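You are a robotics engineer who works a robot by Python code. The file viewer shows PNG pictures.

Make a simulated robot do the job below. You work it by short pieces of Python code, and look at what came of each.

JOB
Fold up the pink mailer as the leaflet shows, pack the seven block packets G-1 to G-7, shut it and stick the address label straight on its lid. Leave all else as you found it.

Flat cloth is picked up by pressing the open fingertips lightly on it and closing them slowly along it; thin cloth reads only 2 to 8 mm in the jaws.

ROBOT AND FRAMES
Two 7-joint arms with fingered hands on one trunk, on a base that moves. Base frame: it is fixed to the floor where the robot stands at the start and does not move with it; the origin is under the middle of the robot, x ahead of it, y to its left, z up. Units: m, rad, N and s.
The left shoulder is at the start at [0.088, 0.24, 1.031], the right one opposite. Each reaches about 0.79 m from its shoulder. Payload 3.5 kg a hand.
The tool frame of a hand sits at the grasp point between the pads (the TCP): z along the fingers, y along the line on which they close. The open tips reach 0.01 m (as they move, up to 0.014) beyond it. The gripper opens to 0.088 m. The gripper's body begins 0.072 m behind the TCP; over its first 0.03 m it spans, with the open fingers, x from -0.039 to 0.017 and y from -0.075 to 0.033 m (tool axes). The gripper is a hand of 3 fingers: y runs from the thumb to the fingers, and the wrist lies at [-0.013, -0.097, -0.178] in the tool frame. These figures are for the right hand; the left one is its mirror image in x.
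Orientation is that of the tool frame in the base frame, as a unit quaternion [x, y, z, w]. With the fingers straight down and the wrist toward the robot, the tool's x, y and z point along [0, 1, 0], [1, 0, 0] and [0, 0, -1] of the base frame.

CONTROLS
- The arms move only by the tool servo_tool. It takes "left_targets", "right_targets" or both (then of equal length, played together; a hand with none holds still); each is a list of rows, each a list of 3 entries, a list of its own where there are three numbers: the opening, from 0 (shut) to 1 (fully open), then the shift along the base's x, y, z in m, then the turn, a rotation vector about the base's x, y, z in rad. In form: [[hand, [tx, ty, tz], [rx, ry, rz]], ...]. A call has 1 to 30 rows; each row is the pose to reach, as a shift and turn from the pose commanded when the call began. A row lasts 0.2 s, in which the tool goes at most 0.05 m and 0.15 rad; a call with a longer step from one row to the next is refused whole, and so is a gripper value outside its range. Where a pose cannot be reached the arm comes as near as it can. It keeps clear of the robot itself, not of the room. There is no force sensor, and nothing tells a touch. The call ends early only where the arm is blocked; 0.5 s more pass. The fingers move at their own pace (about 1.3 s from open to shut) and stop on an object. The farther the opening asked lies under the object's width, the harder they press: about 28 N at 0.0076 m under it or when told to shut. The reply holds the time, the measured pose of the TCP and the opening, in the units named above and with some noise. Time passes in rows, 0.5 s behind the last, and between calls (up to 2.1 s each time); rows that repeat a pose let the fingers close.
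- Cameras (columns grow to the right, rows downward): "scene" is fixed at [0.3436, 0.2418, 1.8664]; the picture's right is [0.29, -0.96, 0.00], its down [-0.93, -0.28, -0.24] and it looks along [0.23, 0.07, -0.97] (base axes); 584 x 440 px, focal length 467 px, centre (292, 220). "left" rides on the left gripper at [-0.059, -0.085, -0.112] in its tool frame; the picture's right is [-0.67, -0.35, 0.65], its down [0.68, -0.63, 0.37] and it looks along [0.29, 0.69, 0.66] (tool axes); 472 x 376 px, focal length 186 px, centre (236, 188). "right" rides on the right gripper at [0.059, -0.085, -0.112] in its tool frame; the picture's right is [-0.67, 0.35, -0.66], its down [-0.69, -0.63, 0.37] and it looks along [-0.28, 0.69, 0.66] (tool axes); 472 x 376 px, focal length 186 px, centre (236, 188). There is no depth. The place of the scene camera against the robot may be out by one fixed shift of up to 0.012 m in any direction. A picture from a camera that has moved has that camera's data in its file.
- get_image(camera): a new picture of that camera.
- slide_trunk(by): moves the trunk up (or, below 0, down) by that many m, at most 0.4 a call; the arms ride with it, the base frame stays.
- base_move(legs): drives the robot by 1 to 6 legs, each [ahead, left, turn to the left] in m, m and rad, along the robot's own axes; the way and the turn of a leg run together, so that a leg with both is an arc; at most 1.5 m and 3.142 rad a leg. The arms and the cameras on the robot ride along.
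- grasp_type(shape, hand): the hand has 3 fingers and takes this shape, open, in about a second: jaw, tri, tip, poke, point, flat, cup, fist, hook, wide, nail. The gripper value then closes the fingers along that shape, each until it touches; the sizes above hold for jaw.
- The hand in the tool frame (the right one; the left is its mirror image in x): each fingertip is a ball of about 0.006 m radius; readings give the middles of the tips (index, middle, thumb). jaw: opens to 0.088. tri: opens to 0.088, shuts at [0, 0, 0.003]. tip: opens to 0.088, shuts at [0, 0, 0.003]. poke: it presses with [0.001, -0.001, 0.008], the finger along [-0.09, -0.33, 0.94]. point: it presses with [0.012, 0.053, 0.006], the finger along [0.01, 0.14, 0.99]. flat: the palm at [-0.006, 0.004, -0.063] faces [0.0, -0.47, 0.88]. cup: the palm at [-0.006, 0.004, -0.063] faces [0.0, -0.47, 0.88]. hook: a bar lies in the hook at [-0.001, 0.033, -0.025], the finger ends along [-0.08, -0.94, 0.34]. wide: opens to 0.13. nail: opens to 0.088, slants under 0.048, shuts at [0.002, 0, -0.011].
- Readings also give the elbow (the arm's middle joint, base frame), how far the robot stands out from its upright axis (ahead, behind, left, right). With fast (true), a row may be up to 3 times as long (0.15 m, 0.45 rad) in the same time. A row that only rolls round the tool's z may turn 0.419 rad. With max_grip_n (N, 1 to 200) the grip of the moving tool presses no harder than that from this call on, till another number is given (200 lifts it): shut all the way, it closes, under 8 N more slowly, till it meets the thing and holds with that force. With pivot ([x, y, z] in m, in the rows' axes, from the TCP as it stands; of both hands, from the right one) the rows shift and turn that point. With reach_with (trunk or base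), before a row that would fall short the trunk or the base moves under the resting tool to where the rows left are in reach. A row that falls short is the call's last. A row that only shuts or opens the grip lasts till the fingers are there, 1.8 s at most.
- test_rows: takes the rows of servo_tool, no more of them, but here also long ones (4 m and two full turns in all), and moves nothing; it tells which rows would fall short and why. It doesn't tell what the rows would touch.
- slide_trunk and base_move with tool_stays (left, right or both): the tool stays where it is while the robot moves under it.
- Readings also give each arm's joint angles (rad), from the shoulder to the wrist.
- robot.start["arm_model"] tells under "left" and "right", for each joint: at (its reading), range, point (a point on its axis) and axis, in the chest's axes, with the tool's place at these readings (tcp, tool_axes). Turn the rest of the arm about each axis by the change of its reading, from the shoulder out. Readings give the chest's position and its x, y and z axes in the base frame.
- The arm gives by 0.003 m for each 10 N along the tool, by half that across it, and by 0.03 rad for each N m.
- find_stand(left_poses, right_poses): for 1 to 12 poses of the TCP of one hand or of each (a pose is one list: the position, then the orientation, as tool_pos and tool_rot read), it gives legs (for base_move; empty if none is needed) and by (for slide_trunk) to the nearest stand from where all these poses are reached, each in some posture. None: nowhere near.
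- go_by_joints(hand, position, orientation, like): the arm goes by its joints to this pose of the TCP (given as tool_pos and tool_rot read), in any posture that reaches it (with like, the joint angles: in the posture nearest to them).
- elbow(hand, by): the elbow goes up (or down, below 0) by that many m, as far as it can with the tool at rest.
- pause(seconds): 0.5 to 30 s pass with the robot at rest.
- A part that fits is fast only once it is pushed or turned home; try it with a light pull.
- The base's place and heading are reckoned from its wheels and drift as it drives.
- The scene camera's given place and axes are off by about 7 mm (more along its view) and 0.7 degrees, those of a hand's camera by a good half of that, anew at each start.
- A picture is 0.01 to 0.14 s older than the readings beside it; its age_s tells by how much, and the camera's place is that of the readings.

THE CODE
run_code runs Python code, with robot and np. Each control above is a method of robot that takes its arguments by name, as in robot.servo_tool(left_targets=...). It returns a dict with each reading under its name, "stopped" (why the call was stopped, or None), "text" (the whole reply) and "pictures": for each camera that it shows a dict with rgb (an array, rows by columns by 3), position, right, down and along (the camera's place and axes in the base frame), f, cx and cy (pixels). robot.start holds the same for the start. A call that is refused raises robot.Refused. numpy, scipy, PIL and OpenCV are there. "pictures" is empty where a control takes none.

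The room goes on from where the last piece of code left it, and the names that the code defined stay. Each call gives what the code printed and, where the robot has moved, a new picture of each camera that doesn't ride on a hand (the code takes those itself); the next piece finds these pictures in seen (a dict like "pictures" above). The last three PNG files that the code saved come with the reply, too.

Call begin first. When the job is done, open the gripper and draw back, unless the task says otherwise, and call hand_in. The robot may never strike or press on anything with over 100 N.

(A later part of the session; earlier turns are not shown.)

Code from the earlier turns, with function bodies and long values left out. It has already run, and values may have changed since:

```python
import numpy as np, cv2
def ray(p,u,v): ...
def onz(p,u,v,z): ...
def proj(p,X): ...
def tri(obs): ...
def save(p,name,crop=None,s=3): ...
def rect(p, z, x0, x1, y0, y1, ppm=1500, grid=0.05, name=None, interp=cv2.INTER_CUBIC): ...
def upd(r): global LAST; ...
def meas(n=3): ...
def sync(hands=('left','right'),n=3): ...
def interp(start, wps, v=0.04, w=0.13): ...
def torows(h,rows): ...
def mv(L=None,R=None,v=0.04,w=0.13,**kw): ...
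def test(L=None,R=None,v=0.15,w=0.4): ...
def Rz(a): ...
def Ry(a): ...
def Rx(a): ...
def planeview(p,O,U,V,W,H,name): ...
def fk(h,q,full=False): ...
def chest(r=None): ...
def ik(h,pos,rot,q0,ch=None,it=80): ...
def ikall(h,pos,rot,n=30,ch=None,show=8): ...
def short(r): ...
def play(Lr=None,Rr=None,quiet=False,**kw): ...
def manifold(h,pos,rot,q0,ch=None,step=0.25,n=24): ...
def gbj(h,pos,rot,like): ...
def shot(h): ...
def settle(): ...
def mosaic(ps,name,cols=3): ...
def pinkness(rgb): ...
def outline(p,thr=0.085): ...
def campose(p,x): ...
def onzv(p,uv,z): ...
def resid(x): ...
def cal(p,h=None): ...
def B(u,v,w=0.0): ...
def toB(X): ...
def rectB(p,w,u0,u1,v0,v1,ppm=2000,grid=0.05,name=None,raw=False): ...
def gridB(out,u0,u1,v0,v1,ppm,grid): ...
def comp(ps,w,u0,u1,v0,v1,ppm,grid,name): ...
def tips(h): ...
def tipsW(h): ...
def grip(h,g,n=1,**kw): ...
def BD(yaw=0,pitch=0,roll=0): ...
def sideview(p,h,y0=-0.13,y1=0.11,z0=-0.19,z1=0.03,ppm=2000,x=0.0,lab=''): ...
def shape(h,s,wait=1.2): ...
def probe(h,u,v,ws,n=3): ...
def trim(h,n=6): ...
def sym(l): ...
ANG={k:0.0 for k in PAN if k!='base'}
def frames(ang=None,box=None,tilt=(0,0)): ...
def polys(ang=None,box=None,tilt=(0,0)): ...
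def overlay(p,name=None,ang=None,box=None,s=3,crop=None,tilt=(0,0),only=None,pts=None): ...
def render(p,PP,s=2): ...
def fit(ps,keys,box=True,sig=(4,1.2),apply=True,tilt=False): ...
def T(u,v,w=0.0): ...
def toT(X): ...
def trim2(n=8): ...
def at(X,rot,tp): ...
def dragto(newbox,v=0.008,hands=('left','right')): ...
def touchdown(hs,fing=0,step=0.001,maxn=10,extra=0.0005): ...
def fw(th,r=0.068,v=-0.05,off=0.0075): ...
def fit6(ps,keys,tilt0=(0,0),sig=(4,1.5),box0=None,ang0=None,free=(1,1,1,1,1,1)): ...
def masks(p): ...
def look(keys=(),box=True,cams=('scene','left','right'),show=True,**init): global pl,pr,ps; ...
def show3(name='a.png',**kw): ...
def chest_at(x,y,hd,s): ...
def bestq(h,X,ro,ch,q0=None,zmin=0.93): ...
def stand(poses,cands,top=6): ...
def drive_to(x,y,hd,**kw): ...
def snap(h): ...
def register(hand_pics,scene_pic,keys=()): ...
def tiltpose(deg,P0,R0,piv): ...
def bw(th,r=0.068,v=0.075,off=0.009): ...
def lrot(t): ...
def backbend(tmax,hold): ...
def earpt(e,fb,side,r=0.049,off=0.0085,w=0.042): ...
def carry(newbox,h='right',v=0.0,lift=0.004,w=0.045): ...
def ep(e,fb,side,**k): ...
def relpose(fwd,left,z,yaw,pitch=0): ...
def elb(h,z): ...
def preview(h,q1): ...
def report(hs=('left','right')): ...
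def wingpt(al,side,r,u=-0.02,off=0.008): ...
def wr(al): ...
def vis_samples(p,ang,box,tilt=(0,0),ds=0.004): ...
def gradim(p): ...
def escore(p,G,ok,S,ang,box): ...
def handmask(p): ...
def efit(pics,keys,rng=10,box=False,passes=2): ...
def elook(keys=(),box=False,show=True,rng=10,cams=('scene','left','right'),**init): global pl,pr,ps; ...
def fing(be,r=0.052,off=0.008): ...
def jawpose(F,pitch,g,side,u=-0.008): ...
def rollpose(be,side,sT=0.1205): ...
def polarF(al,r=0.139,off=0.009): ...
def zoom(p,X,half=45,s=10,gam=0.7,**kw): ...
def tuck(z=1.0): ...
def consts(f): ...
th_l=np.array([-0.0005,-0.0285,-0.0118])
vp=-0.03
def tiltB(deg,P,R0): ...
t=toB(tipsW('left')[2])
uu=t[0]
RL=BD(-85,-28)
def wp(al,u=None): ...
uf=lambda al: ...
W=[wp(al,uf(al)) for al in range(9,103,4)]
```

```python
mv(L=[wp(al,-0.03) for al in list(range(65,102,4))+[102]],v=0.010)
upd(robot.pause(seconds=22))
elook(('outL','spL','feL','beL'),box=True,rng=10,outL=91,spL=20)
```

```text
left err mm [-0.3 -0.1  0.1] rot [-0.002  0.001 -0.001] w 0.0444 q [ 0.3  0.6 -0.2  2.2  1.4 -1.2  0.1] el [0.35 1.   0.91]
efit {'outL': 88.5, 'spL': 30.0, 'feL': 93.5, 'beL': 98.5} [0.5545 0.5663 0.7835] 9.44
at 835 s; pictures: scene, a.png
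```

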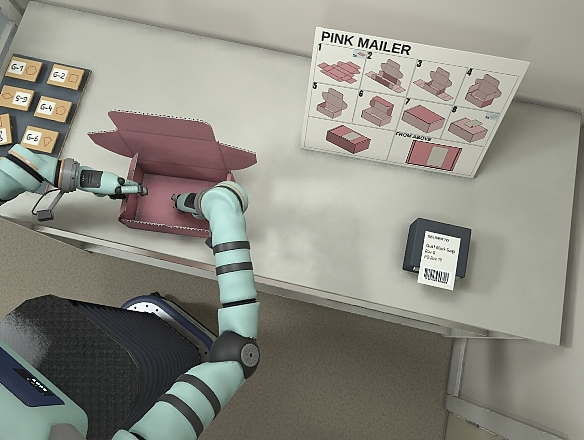

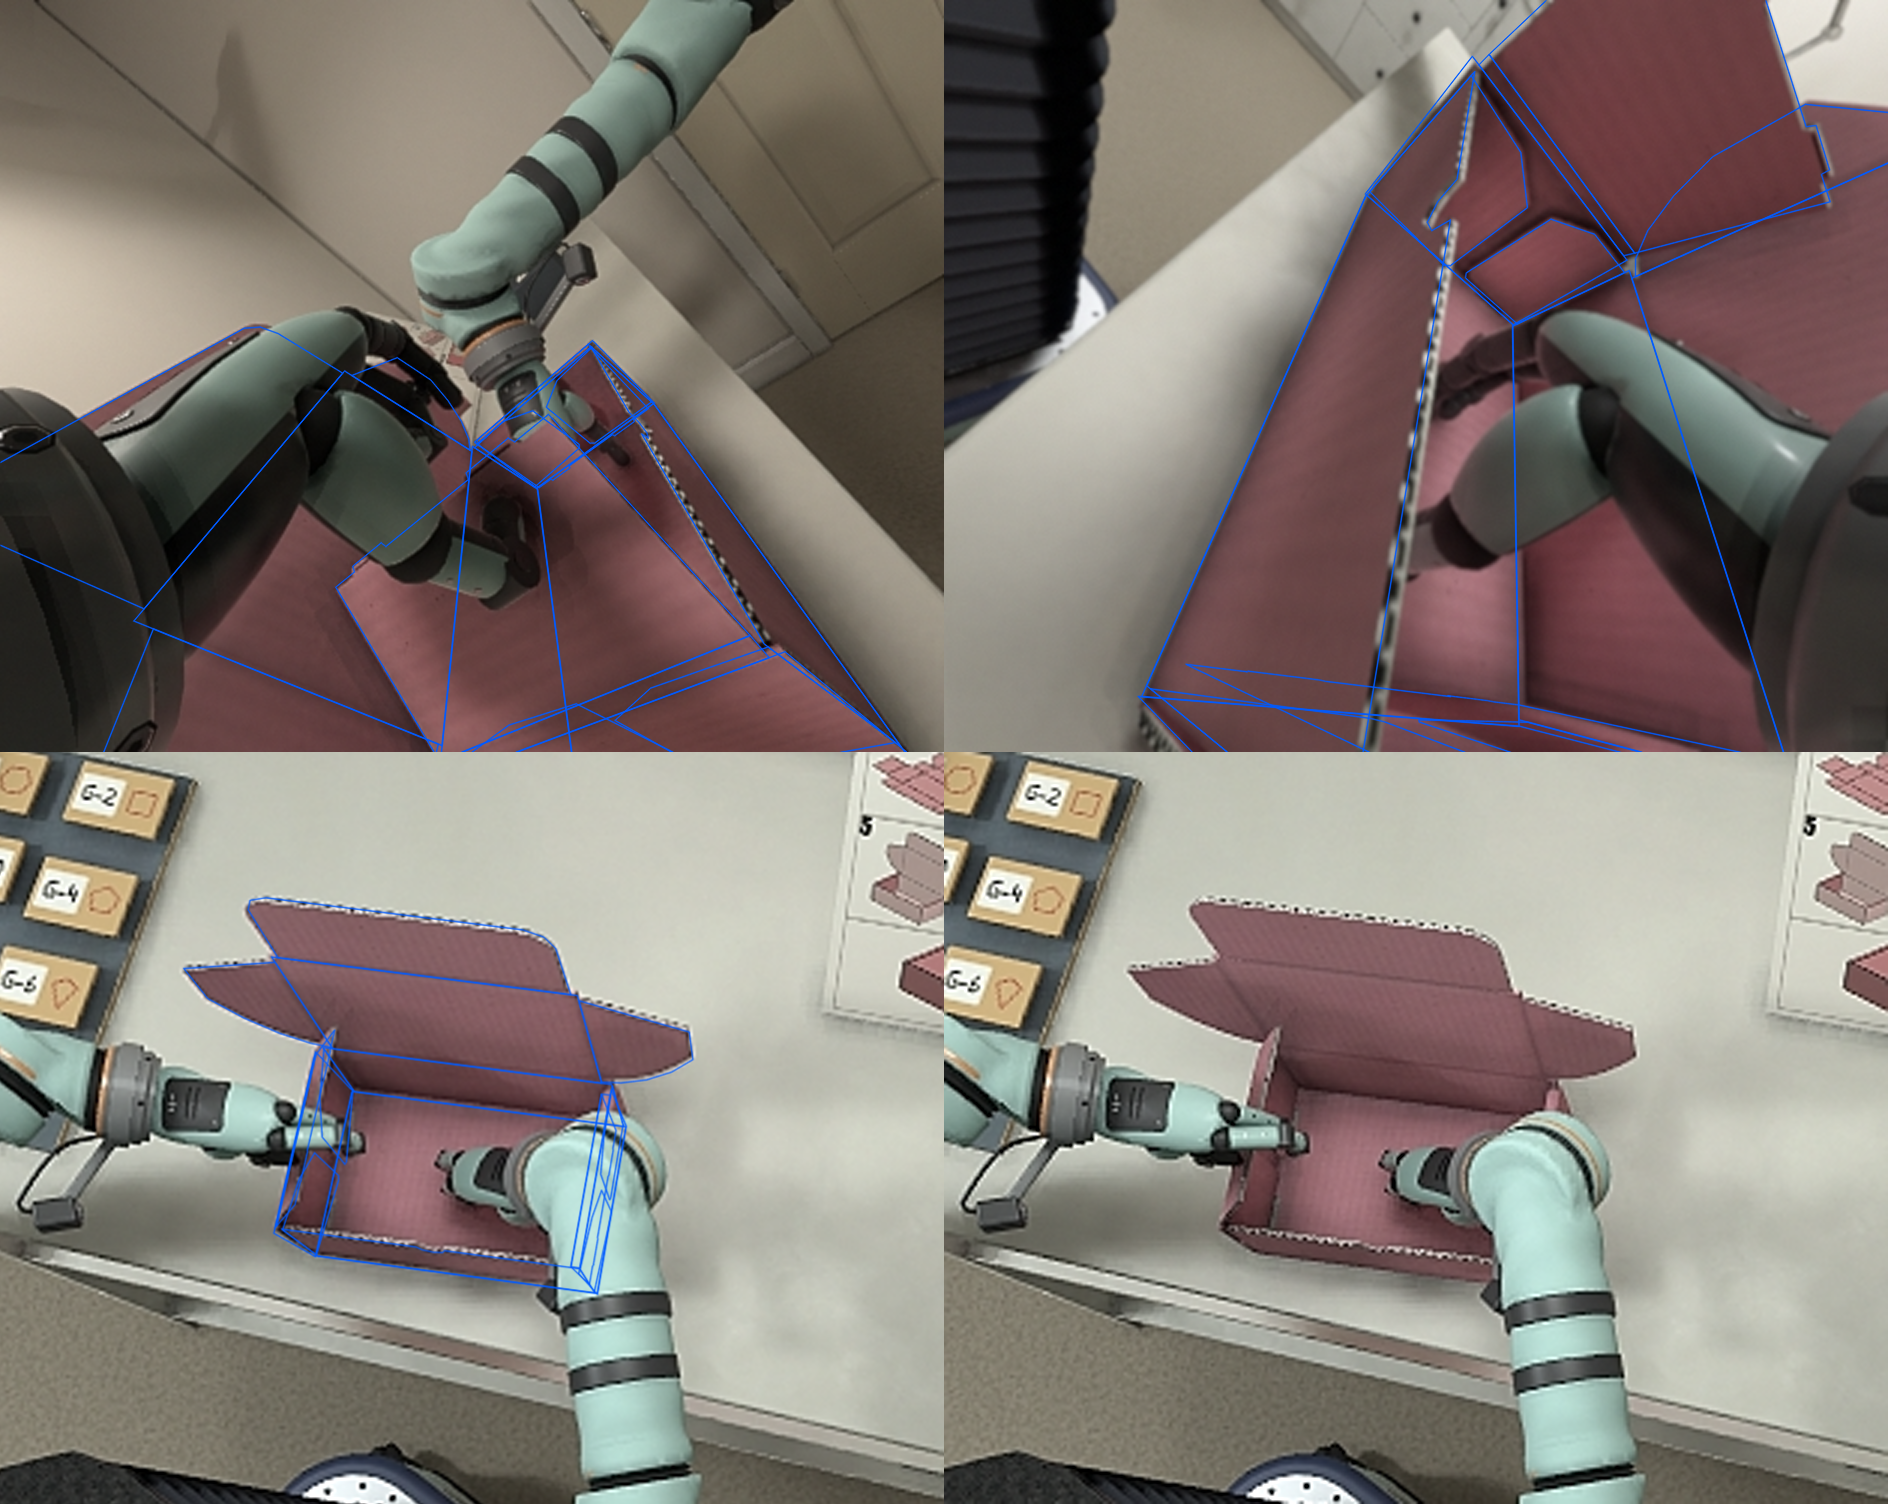

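```python
mv(L=[wp(al,-0.03) for al in range(98,53,-4)],v=0.015)
p_out=wingpt(48,1,0.175,u=-0.03)
mv(L=[(at(wingpt(48,1,0.152,u=-0.03),RL,th_l),RL,0.5),(at(B(-0.03,0.27,0.14),RL,th_l),RL,0.5),(at(B(-0.03,0.30,0.15),RL,th_l),RL,0.5)],v=0.02)
elook(('outL','spL'),box=False,rng=12,outL=60,spL=5)
print(np.round([toB(x) for x in tipsW('left')],4))
```

```text
left err mm [-0.6 -0.8 -0.5] rot [-0.004 -0.001 -0.   ] w 0.0432 q [-0.1  0.8  0.1  2.3  1.7 -1.1 -0.3] el [0.26 1.09 0.93]
left err mm [-0.8  1.4 -0.1] rot [-0.004 -0.001 -0.   ] w 0.0432 q [-0.3  0.9  0.4  2.3  2.1 -1.2 -0.5] el [0.21 1.14 0.98]
efit {'outL': 58.0, 'spL': 5.0} [0.5545 0.5663 0.7835] 9.44
[[-0.026   0.2498  0.1746]
 [-0.0228  0.2928  0.1865]
 [-0.0301  0.3     0.1492]]
at 840 s; pictures: scene, a.png
```

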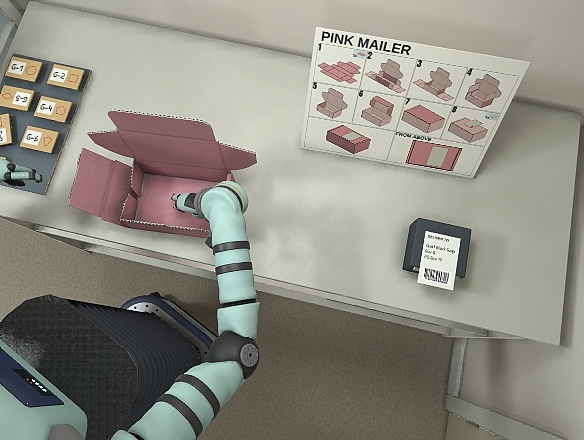

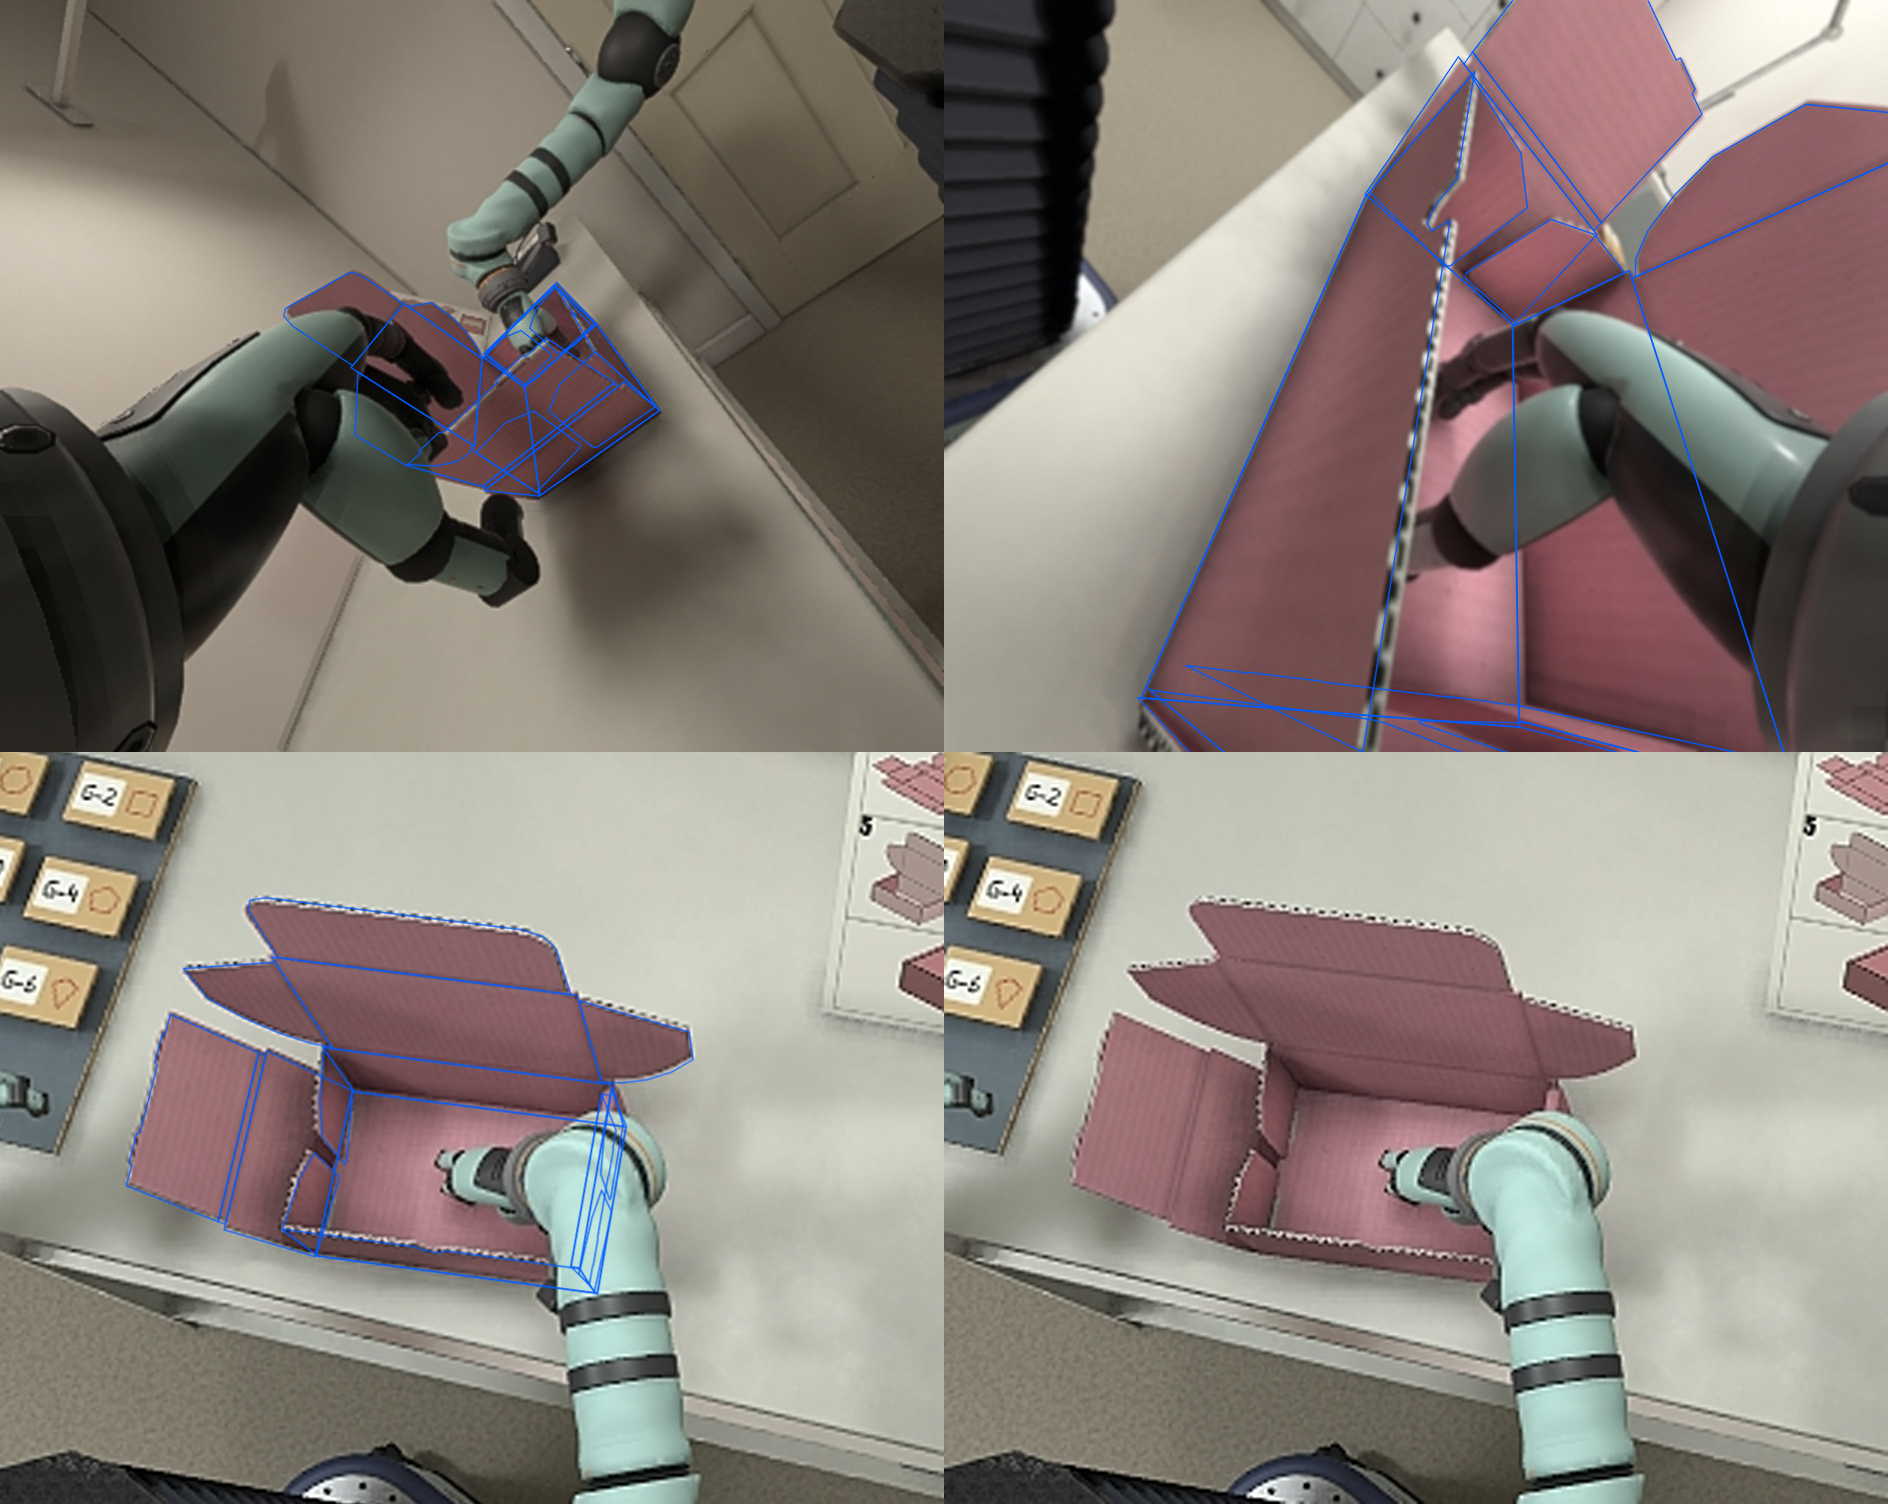

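```python
shape('left','jaw')
sd=1
A0=[jawpose(polarF(50,0.16)+np.array([0.01,0.02]),-42,1,sd)]
A1=[jawpose(polarF(al),float(np.interp(al,(55,90),(-42,-35))),1,sd) for al in range(55,91,5)]
A2=[tuple(rollpose(be,sd))+(2,) for be in range(5,91,10)]
A3=[tuple(rollpose(be,sd))+(2,) for be in range(95,166,10)]
test(L=A0+A1+[a[:3] for a in A2[::2]+A3[::2]])
mv(L=A0,v=0.03)
trim('left')
mv(L=A1,v=0.015)
mv(L=A2+[tuple(rollpose(90,sd))+(2,)],v=0.015)
elook(('outL',),box=True,rng=6,outL=89,spL=45,inL=45)
```

```text
18 rows: every row is in reach
left fingertips at the last pose, as now bent (base frame): [[0.534, 0.613, 0.828], [0.548, 0.615, 0.827], [0.519, 0.711, 0.816]]
left err mm [-1.1 -0.3 -0.1] rot [-0.01   0.002  0.003] w 0.0859 q [-0.3  0.6  0.3  2.   2.4 -1.3 -0.9] el [0.2  1.09 0.93]
left trim mm [-1.5 -0.2  0.2] [-0.0054  0.0022  0.0031]
left err mm [ 1.3  1.3 -0.1] rot [ 0.002 -0.    -0.002] w 0.0859 q [-0.   0.7  0.1  2.1  1.9 -1.1 -0.5] el [0.27 1.06 0.91]
left err mm [-0.3  1.2  1. ] rot [ 0.002 -0.001 -0.002] w 0.0655 q [ 0.1  0.5 -0.1  2.   1.6 -1.1 -0.5] el [0.29 1.   0.88]
efit {'outL': 87.5} [0.5543 0.5678 0.7835] 9.74
at 854 s; pictures: scene, a.png
```

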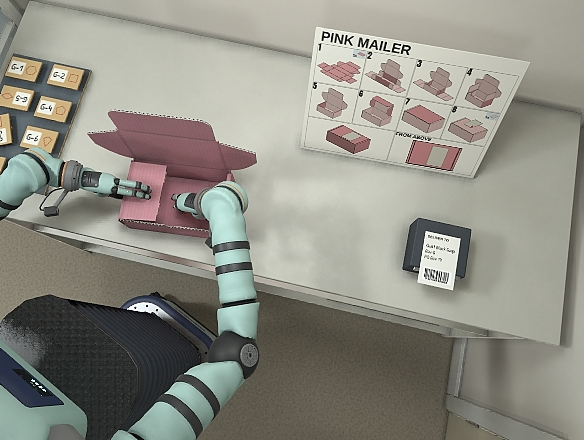

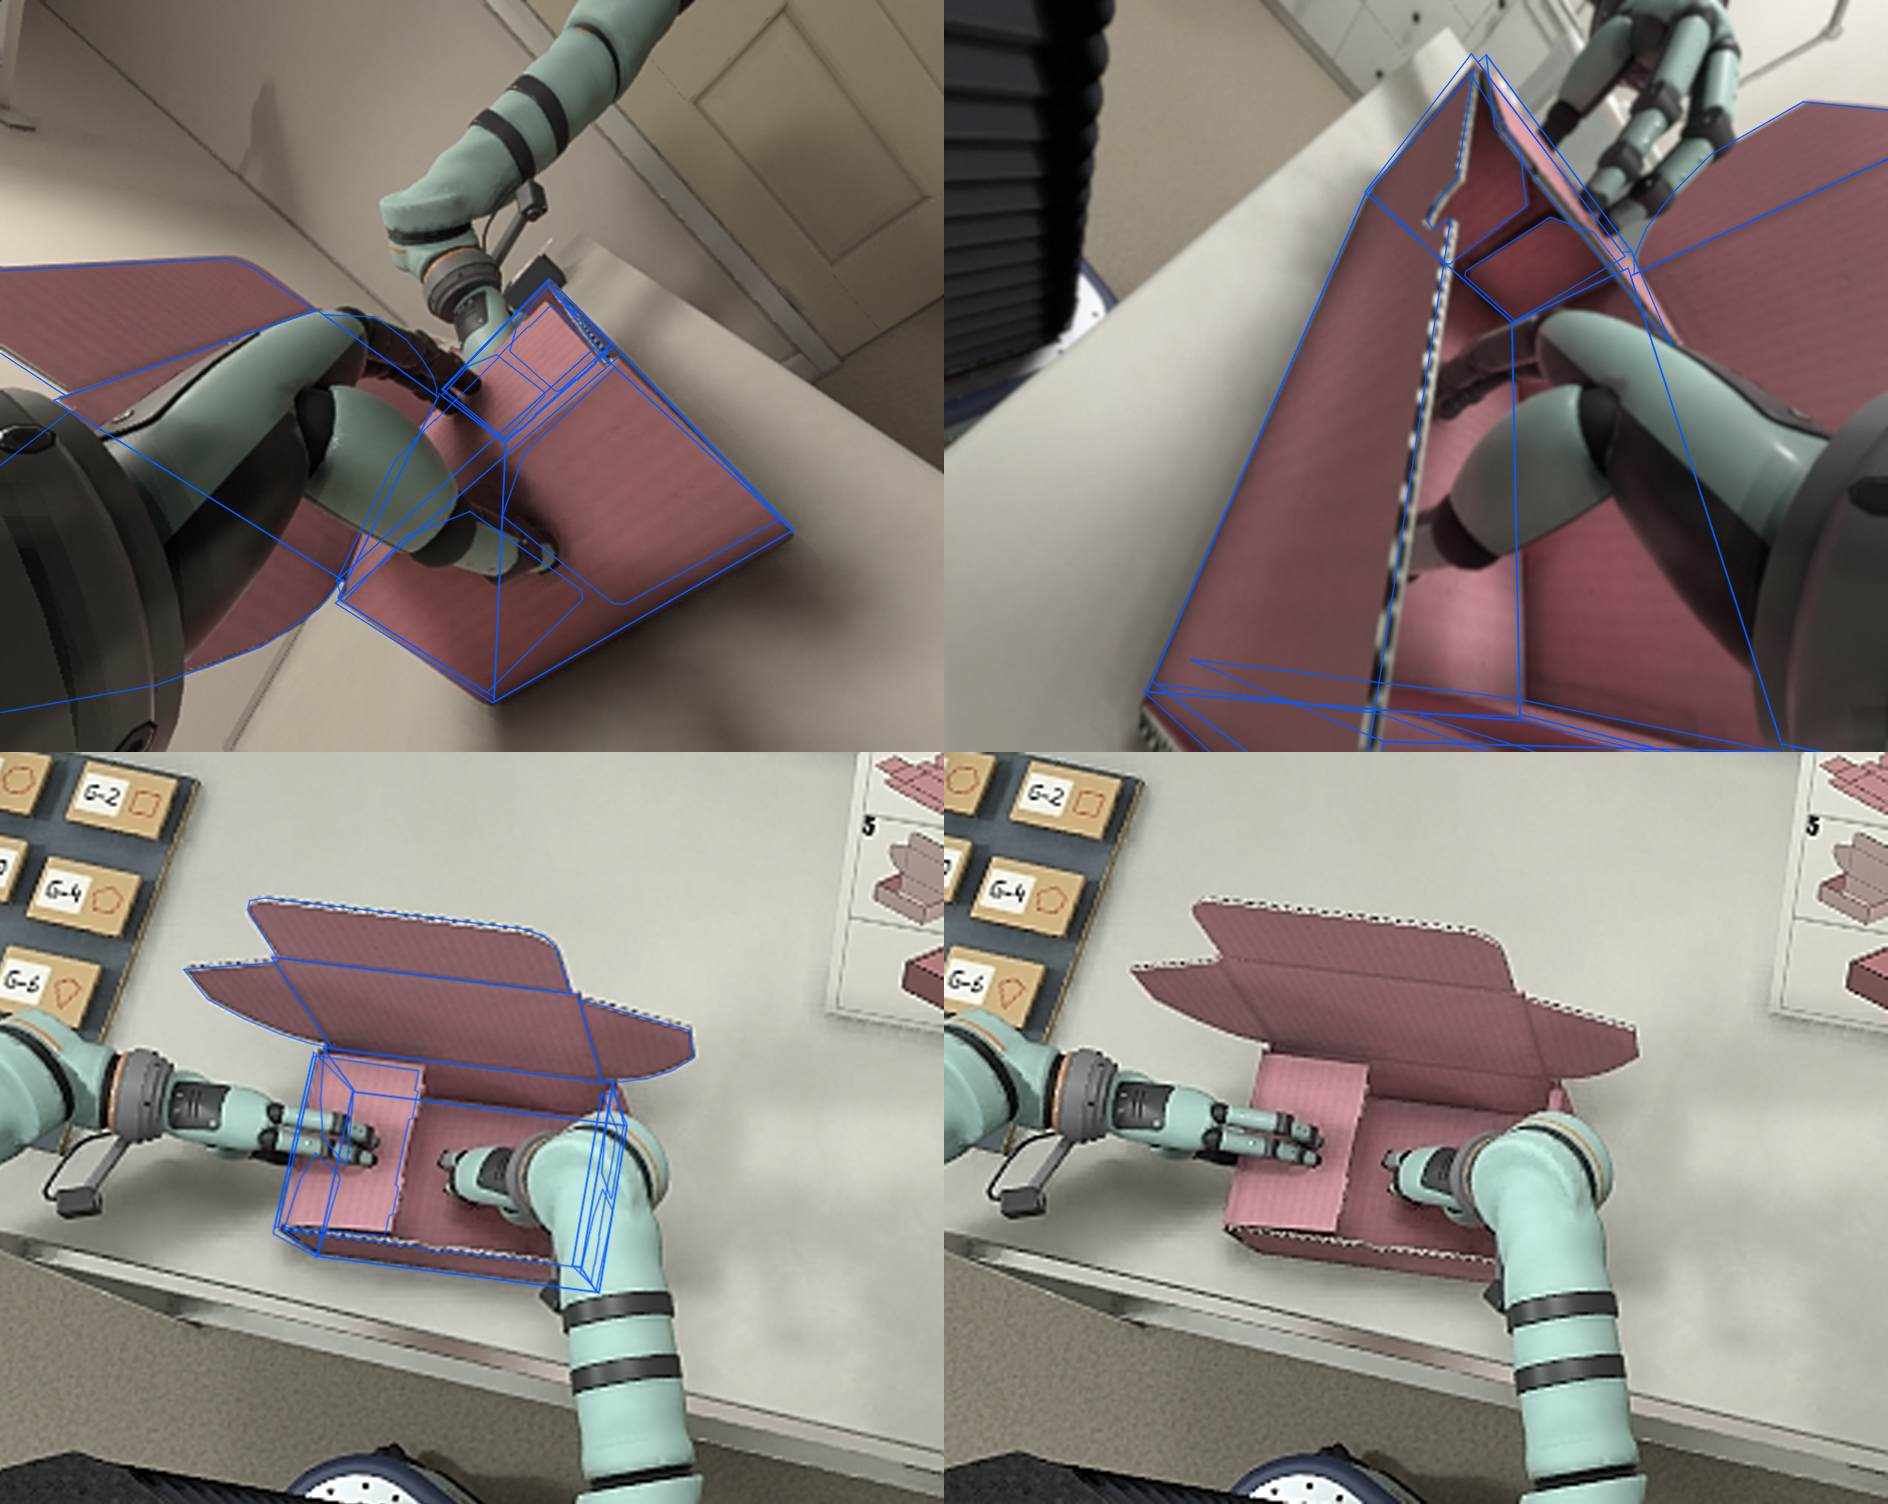

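```python
mv(L=[tuple(rollpose(be,sd))+(2,) for be in range(95,126,10)],v=0.015)
settle(); p1=snap('right')
mv(L=[tuple(rollpose(be,sd))+(2,) for be in range(135,156,10)],v=0.015)
print(toB(meas()['left'][0]) if False else toB(np.array(LAST['left_tool_pos'])), LAST['left_grip_width'])
elook(('outL',),box=False,rng=4,outL=89,spL=78,inL=78)
```

```text
left err mm [1.4 1.2 1.6] rot [ 0.006 -0.007 -0.   ] w 0.052 q [ 0.2  0.6 -0.2  2.   1.4 -1.2 -0.2] el [0.32 1.01 0.9 ]
left err mm [2.4 0.7 0.1] rot [ 0.006 -0.    -0.   ] w 0.0331 q [ 0.3  0.6 -0.3  2.   1.4 -1.4  0. ] el [0.36 1.   0.91]
[-0.00633684  0.09879515  0.0404    ] 0.0331
efit {'outL': 90.0} [0.5543 0.5678 0.7835] 9.74
at 859 s; pictures: scene, a.png
```

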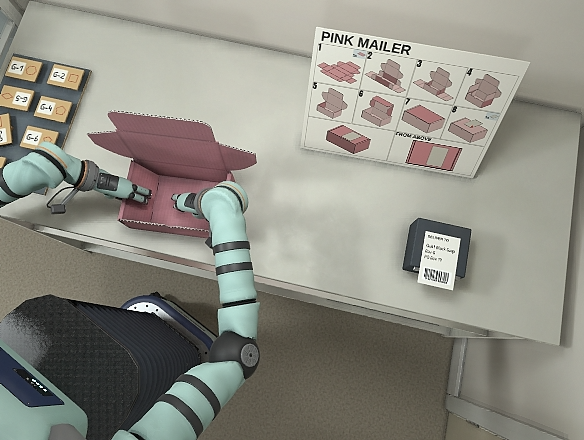

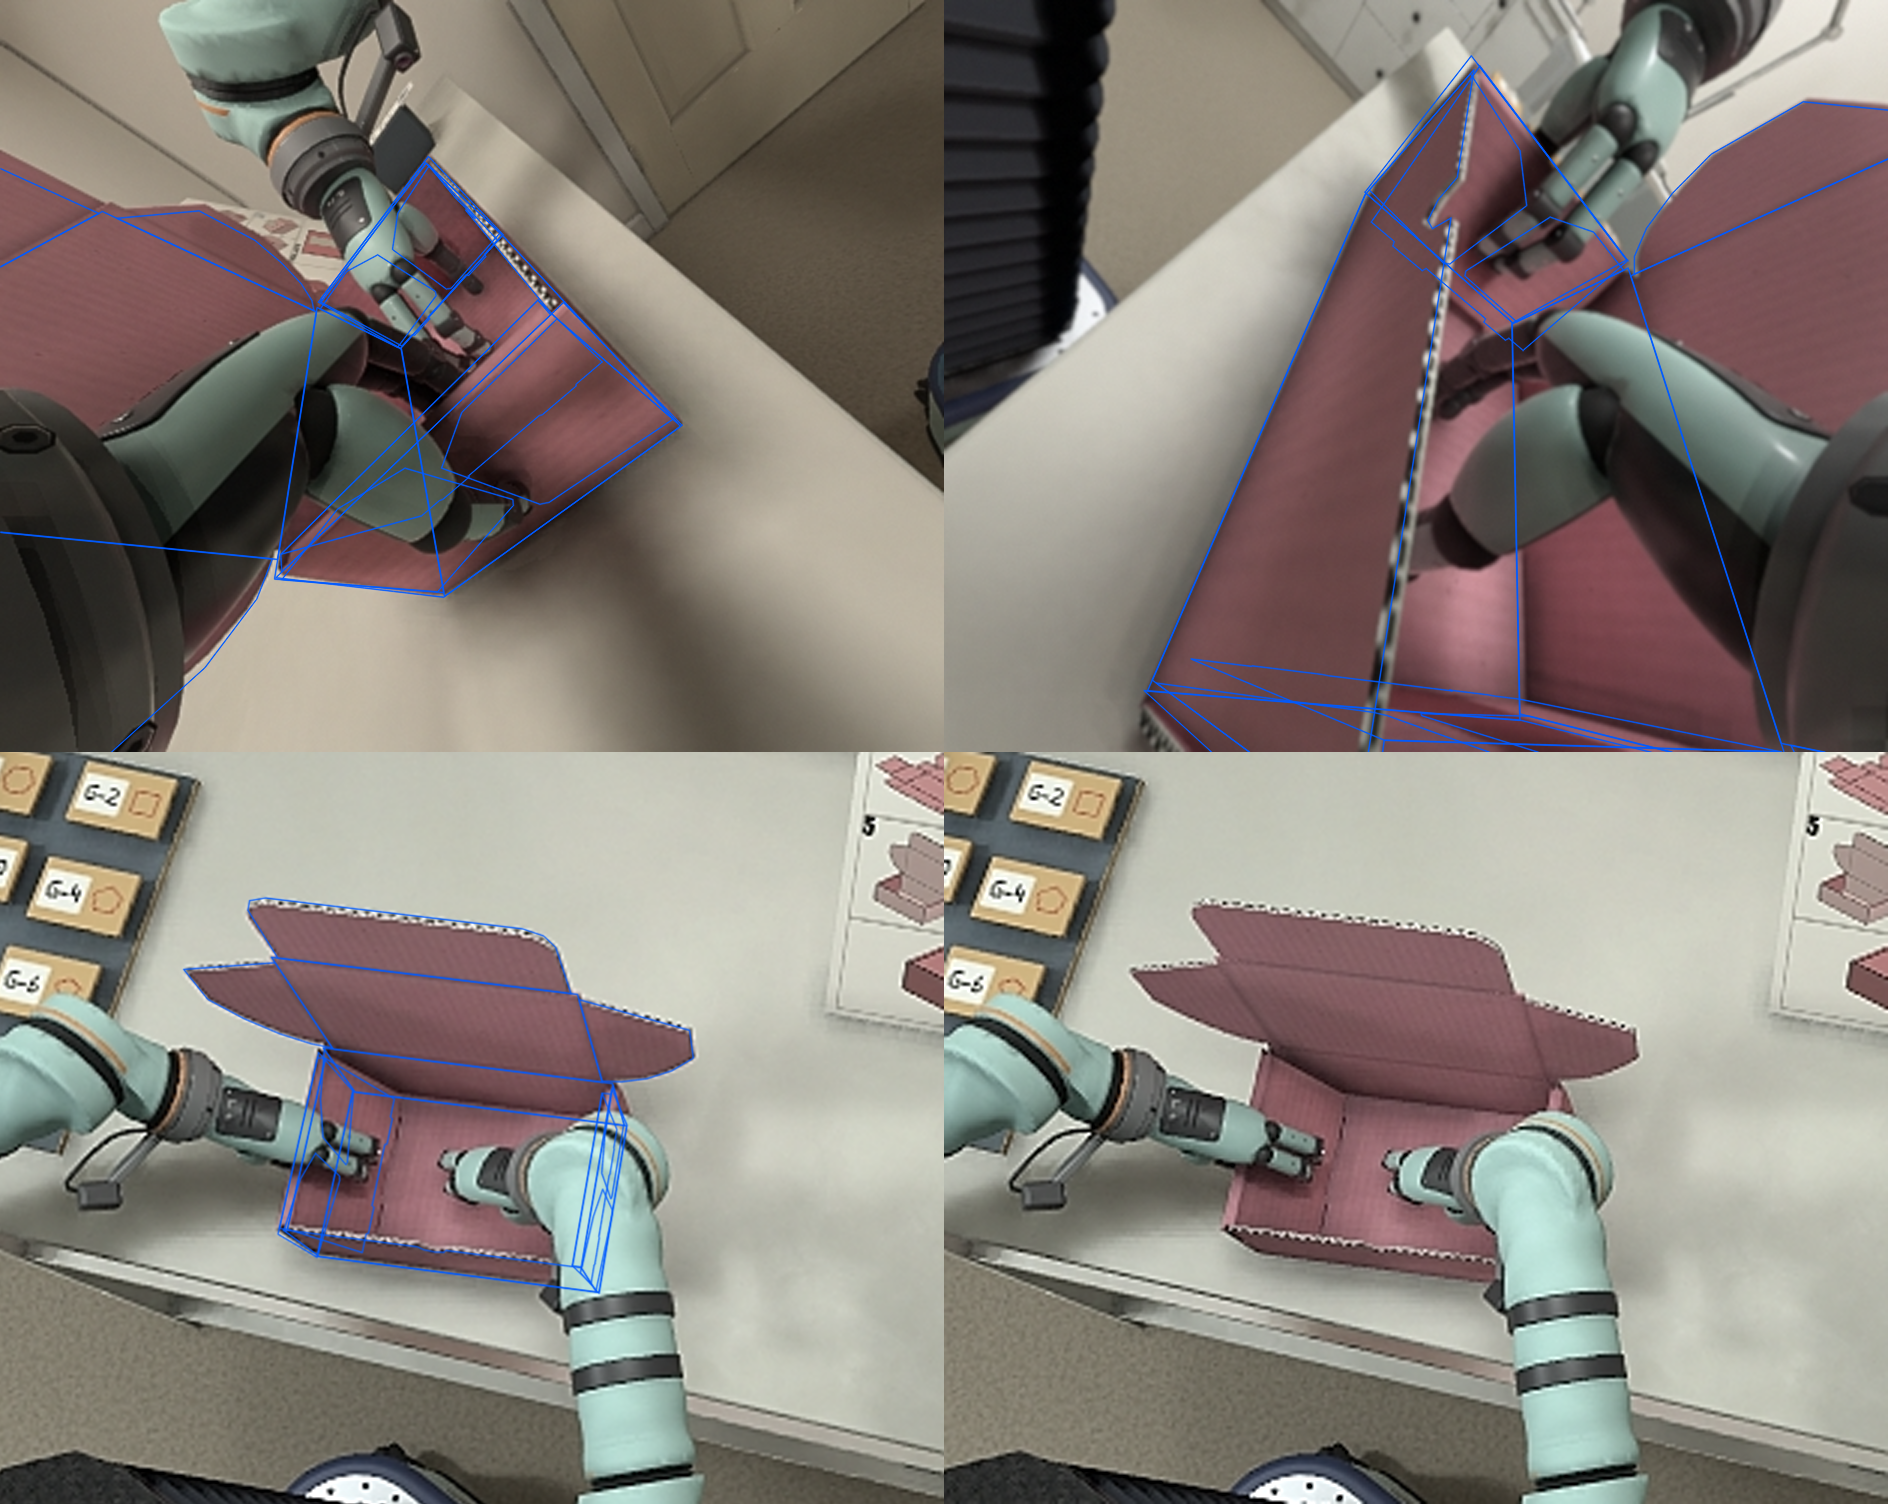

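```python
mv(L=[tuple(rollpose(be,sd))+(2,) for be in (160,165)],v=0.01)
settle()
X=np.array(LAST['left_tool_pos']); print(toB(X),LAST['left_grip_width'])
P=B(-0.007,0.1055,0.0365)
mv(L=[(P,BD(-88,-2),0.2,3),(P,BD(-88,-2),0.1,3),(P,BD(-88,-2),0.0,3),(P,BD(-88,-2),0.0,3)],max_grip_n=200)
print(toB(np.array(LAST['left_tool_pos'])),LAST['left_grip_width'])
settle()
pl=snap('left'); pr=snap('right'); ps=snap('scene')
save(pr,'a.png',crop=(190,10,370,190),s=5)
save(ps,'b.png',crop=(100,140,200,240),s=8)
```

```text
left err mm [ 0.8 -0.6  0.8] rot [ 0.006 -0.003  0.002] w 0.0237 q [ 0.4  0.7 -0.4  2.   1.4 -1.5  0.1] el [0.36 1.   0.92]
[-0.00748497  0.10274633  0.037     ] 0.0233
left err mm [ 1.4  2.  -0.8] rot [ 0.005 -0.002 -0.001] w 0.0124 q [ 0.4  0.7 -0.4  2.   1.4 -1.5  0.1] el [0.37 1.   0.92]
[-0.00529313  0.1072403   0.0357    ] 0.0124
at 864 s; pictures: scene, a.png, b.png
```

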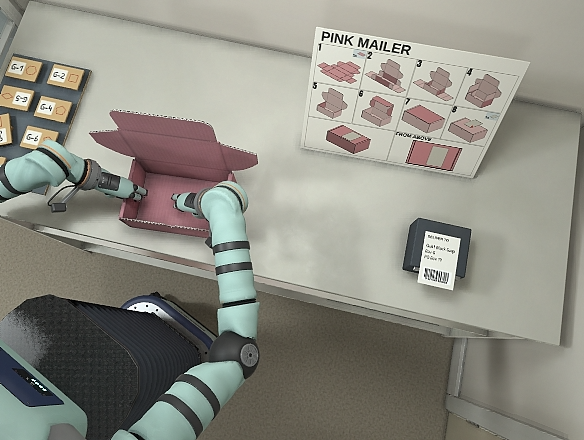

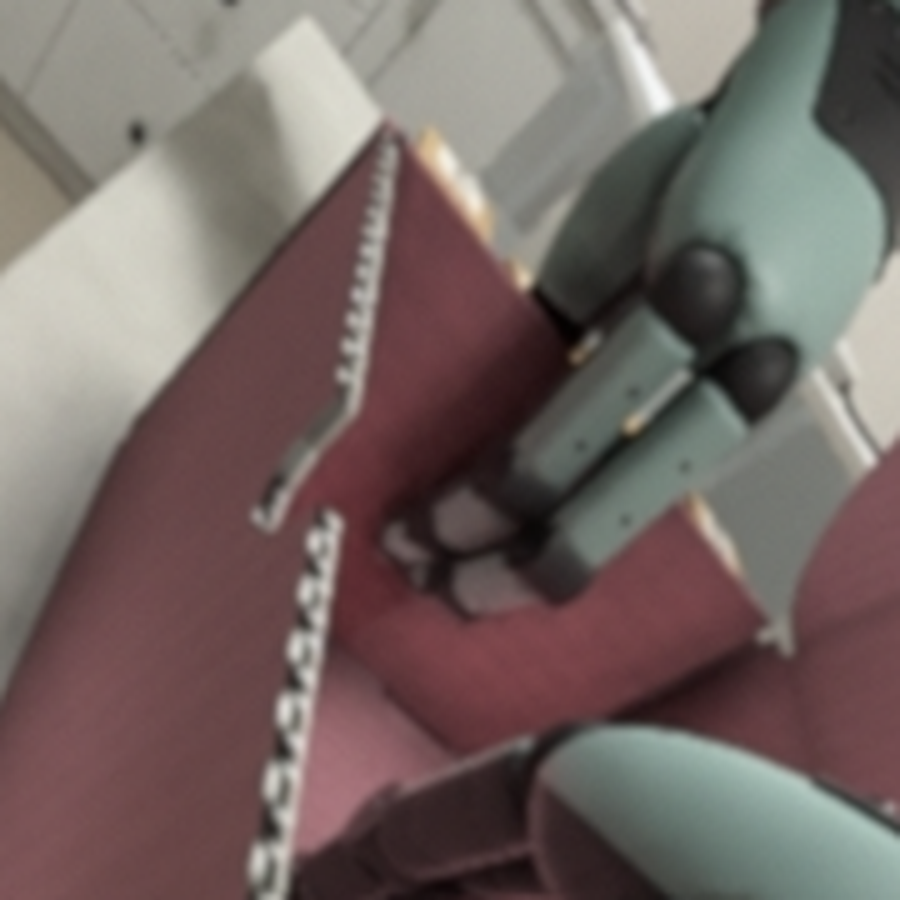

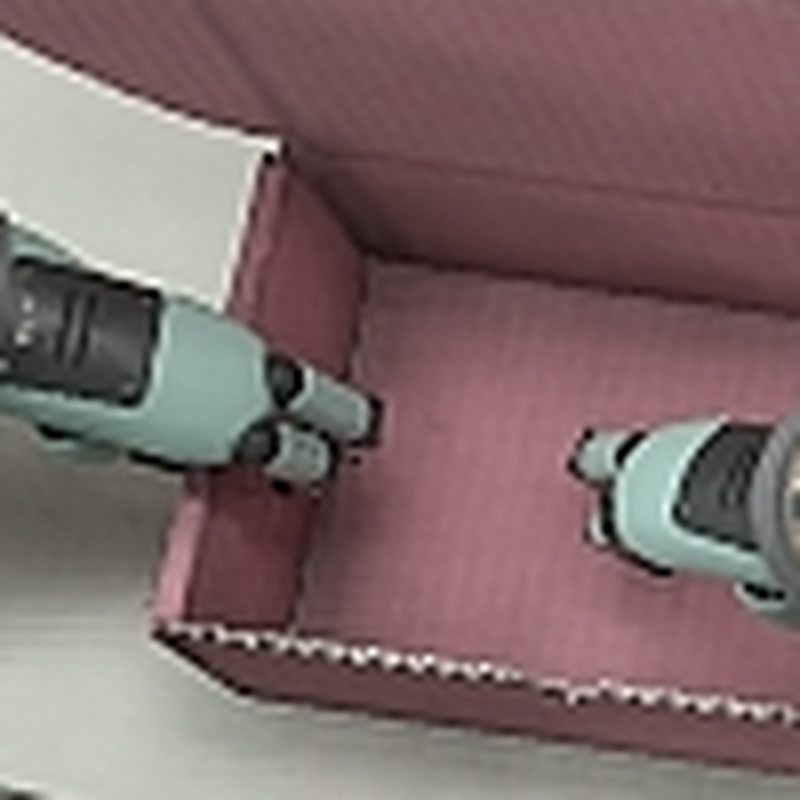

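```python
P=B(-0.0065,0.1065,0.036)
for pt_ in (-6,-11,-15,-8,0,5,0):
    mv(L=[(P,BD(-88,pt_),0.0,3)],quiet=True)
    print(pt_,np.round(toB(np.array(LAST['left_tool_pos'])),4),LAST['left_grip_width'],np.round(tips('left')[:,1],4))
upd(robot.pause(seconds=8))
pl=snap('left'); pr=snap('right'); ps=snap('scene')
save(pr,'a.png',crop=(190,10,370,190),s=5)
save(ps,'b.png',crop=(100,140,200,240),s=8)
```

```text
-6 [-0.0063  0.1085  0.0356] 0.0117 [ 0.0081  0.0086 -0.0071]
-11 [-0.0053  0.1083  0.0357] 0.0103 [ 0.0083  0.0107 -0.0069]
-15 [-0.0052  0.1084  0.0356] 0.0102 [ 0.0083  0.0098 -0.0055]
-8 [-0.0054  0.1085  0.0352] 0.0102 [ 0.0098  0.0108 -0.0055]
0 [-0.0053  0.1078  0.0354] 0.0105 [ 0.009   0.0102 -0.0072]
5 [-0.0054  0.1077  0.036 ] 0.0102 [ 0.008   0.0108 -0.0071]
0 [-0.0054  0.1079  0.0359] 0.0104 [ 0.0074  0.0099 -0.0071]
at 879 s; pictures: scene, a.png, b.png
```

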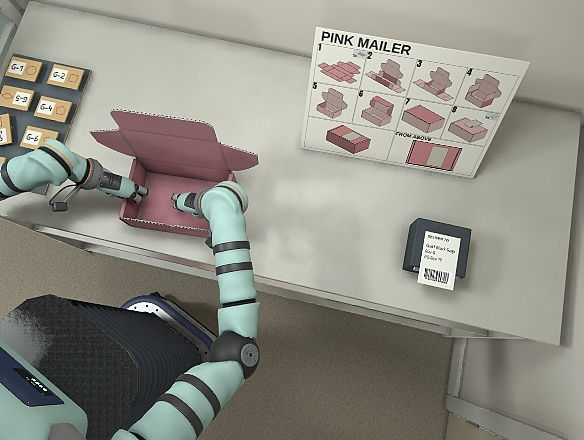

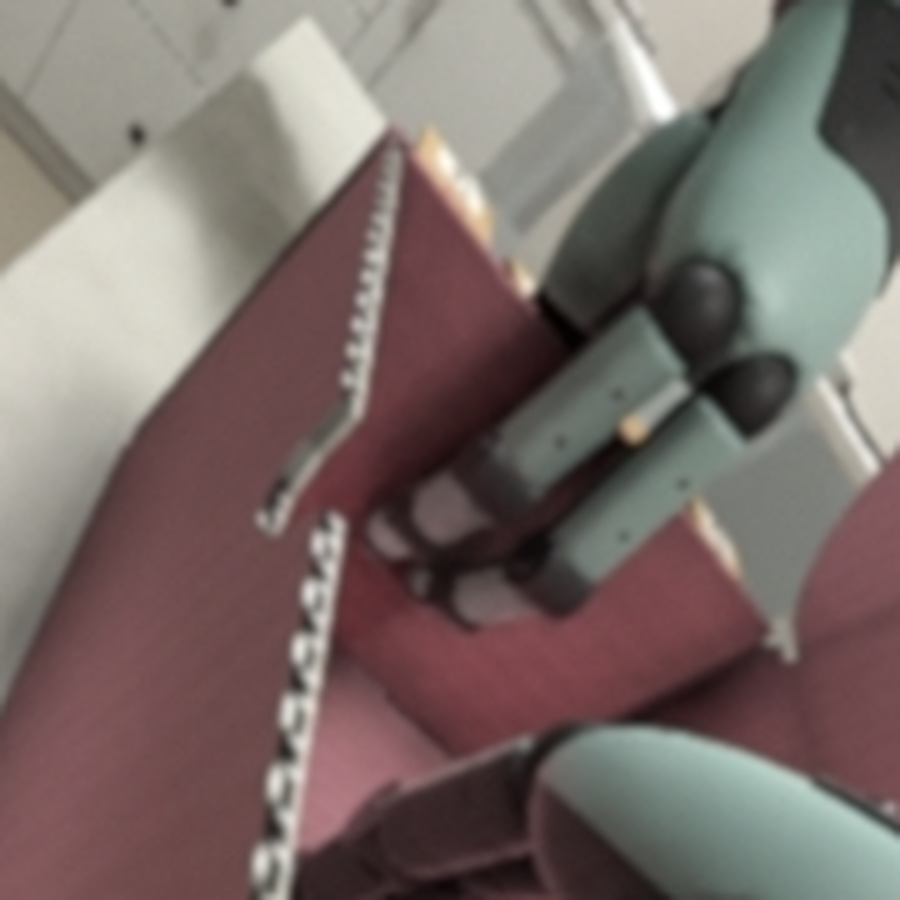

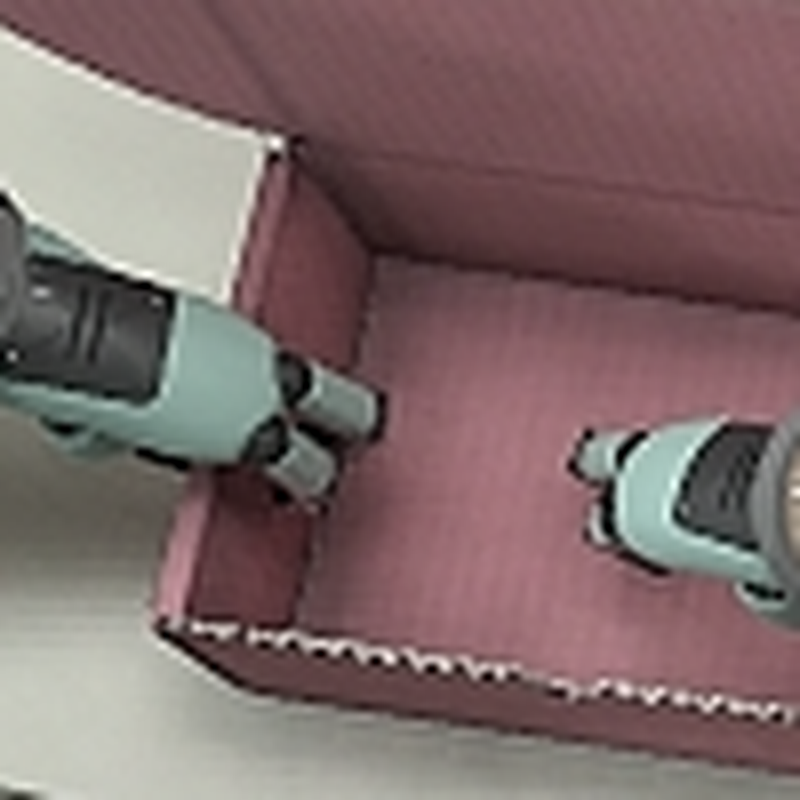

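```python
mv(L=[(P,BD(-88,0),0.35,5)],quiet=True)
settle(); p1=snap('right')
mv(L=[(B(-0.0065,0.1065,0.12),BD(-88,0),0.35)],v=0.025,quiet=True)
mv(R=[(B(-0.012,-0.035,0.02),BD(75),0.72)],v=0.005,quiet=True)
mv(L=[(B(-0.02,0.15,0.17),BD(-80,0),0.35)],R=[(B(-0.012,-0.035,0.12),BD(75),0.72)],v=0.025)
ANG.update(outL=91,spL=90,inL=90,feL=89,beL=89)
elook(('back','lid','front'),box=True,rng=5)
print(ANG)
```

```text
left err mm [0.4 0.8 0. ] rot [ 0.004 -0.001 -0.005] w 0.031 q [ 0.5  1.  -0.2  2.4  1.7 -1.7  0.7] el [0.41 1.06 1.01]
right err mm [ 2.1  0.5 -0.1] rot [0.002 0.002 0.002] w 0.0623 q [ 1.2  0.4 -0.7  1.4  2.  -1.7 -0.4] el [0.31 0.3  1.03]
efit {'back': 85.4, 'lid': -1.0, 'front': 91.5} [0.5569 0.5672 0.7835] 8.69
{'front': np.float64(91.5), 'back': np.float64(85.3696244082024), 'lid': np.float64(-1.039914808253668), 'tuck': 0.0, 'outL': 91, 'spL': 90, 'inL': 90, 'feL': 89, 'beL': 89, 'duL': np.float64(0.39512434846166467), 'outR': np.float64(91.0), 'spR': 90, 'inR': 90, 'feR': np.float64(87.76586139848405), 'beR': np.float64(89.03912467605637), 'duR': 0.0}
at 886 s; pictures: scene, a.png
```

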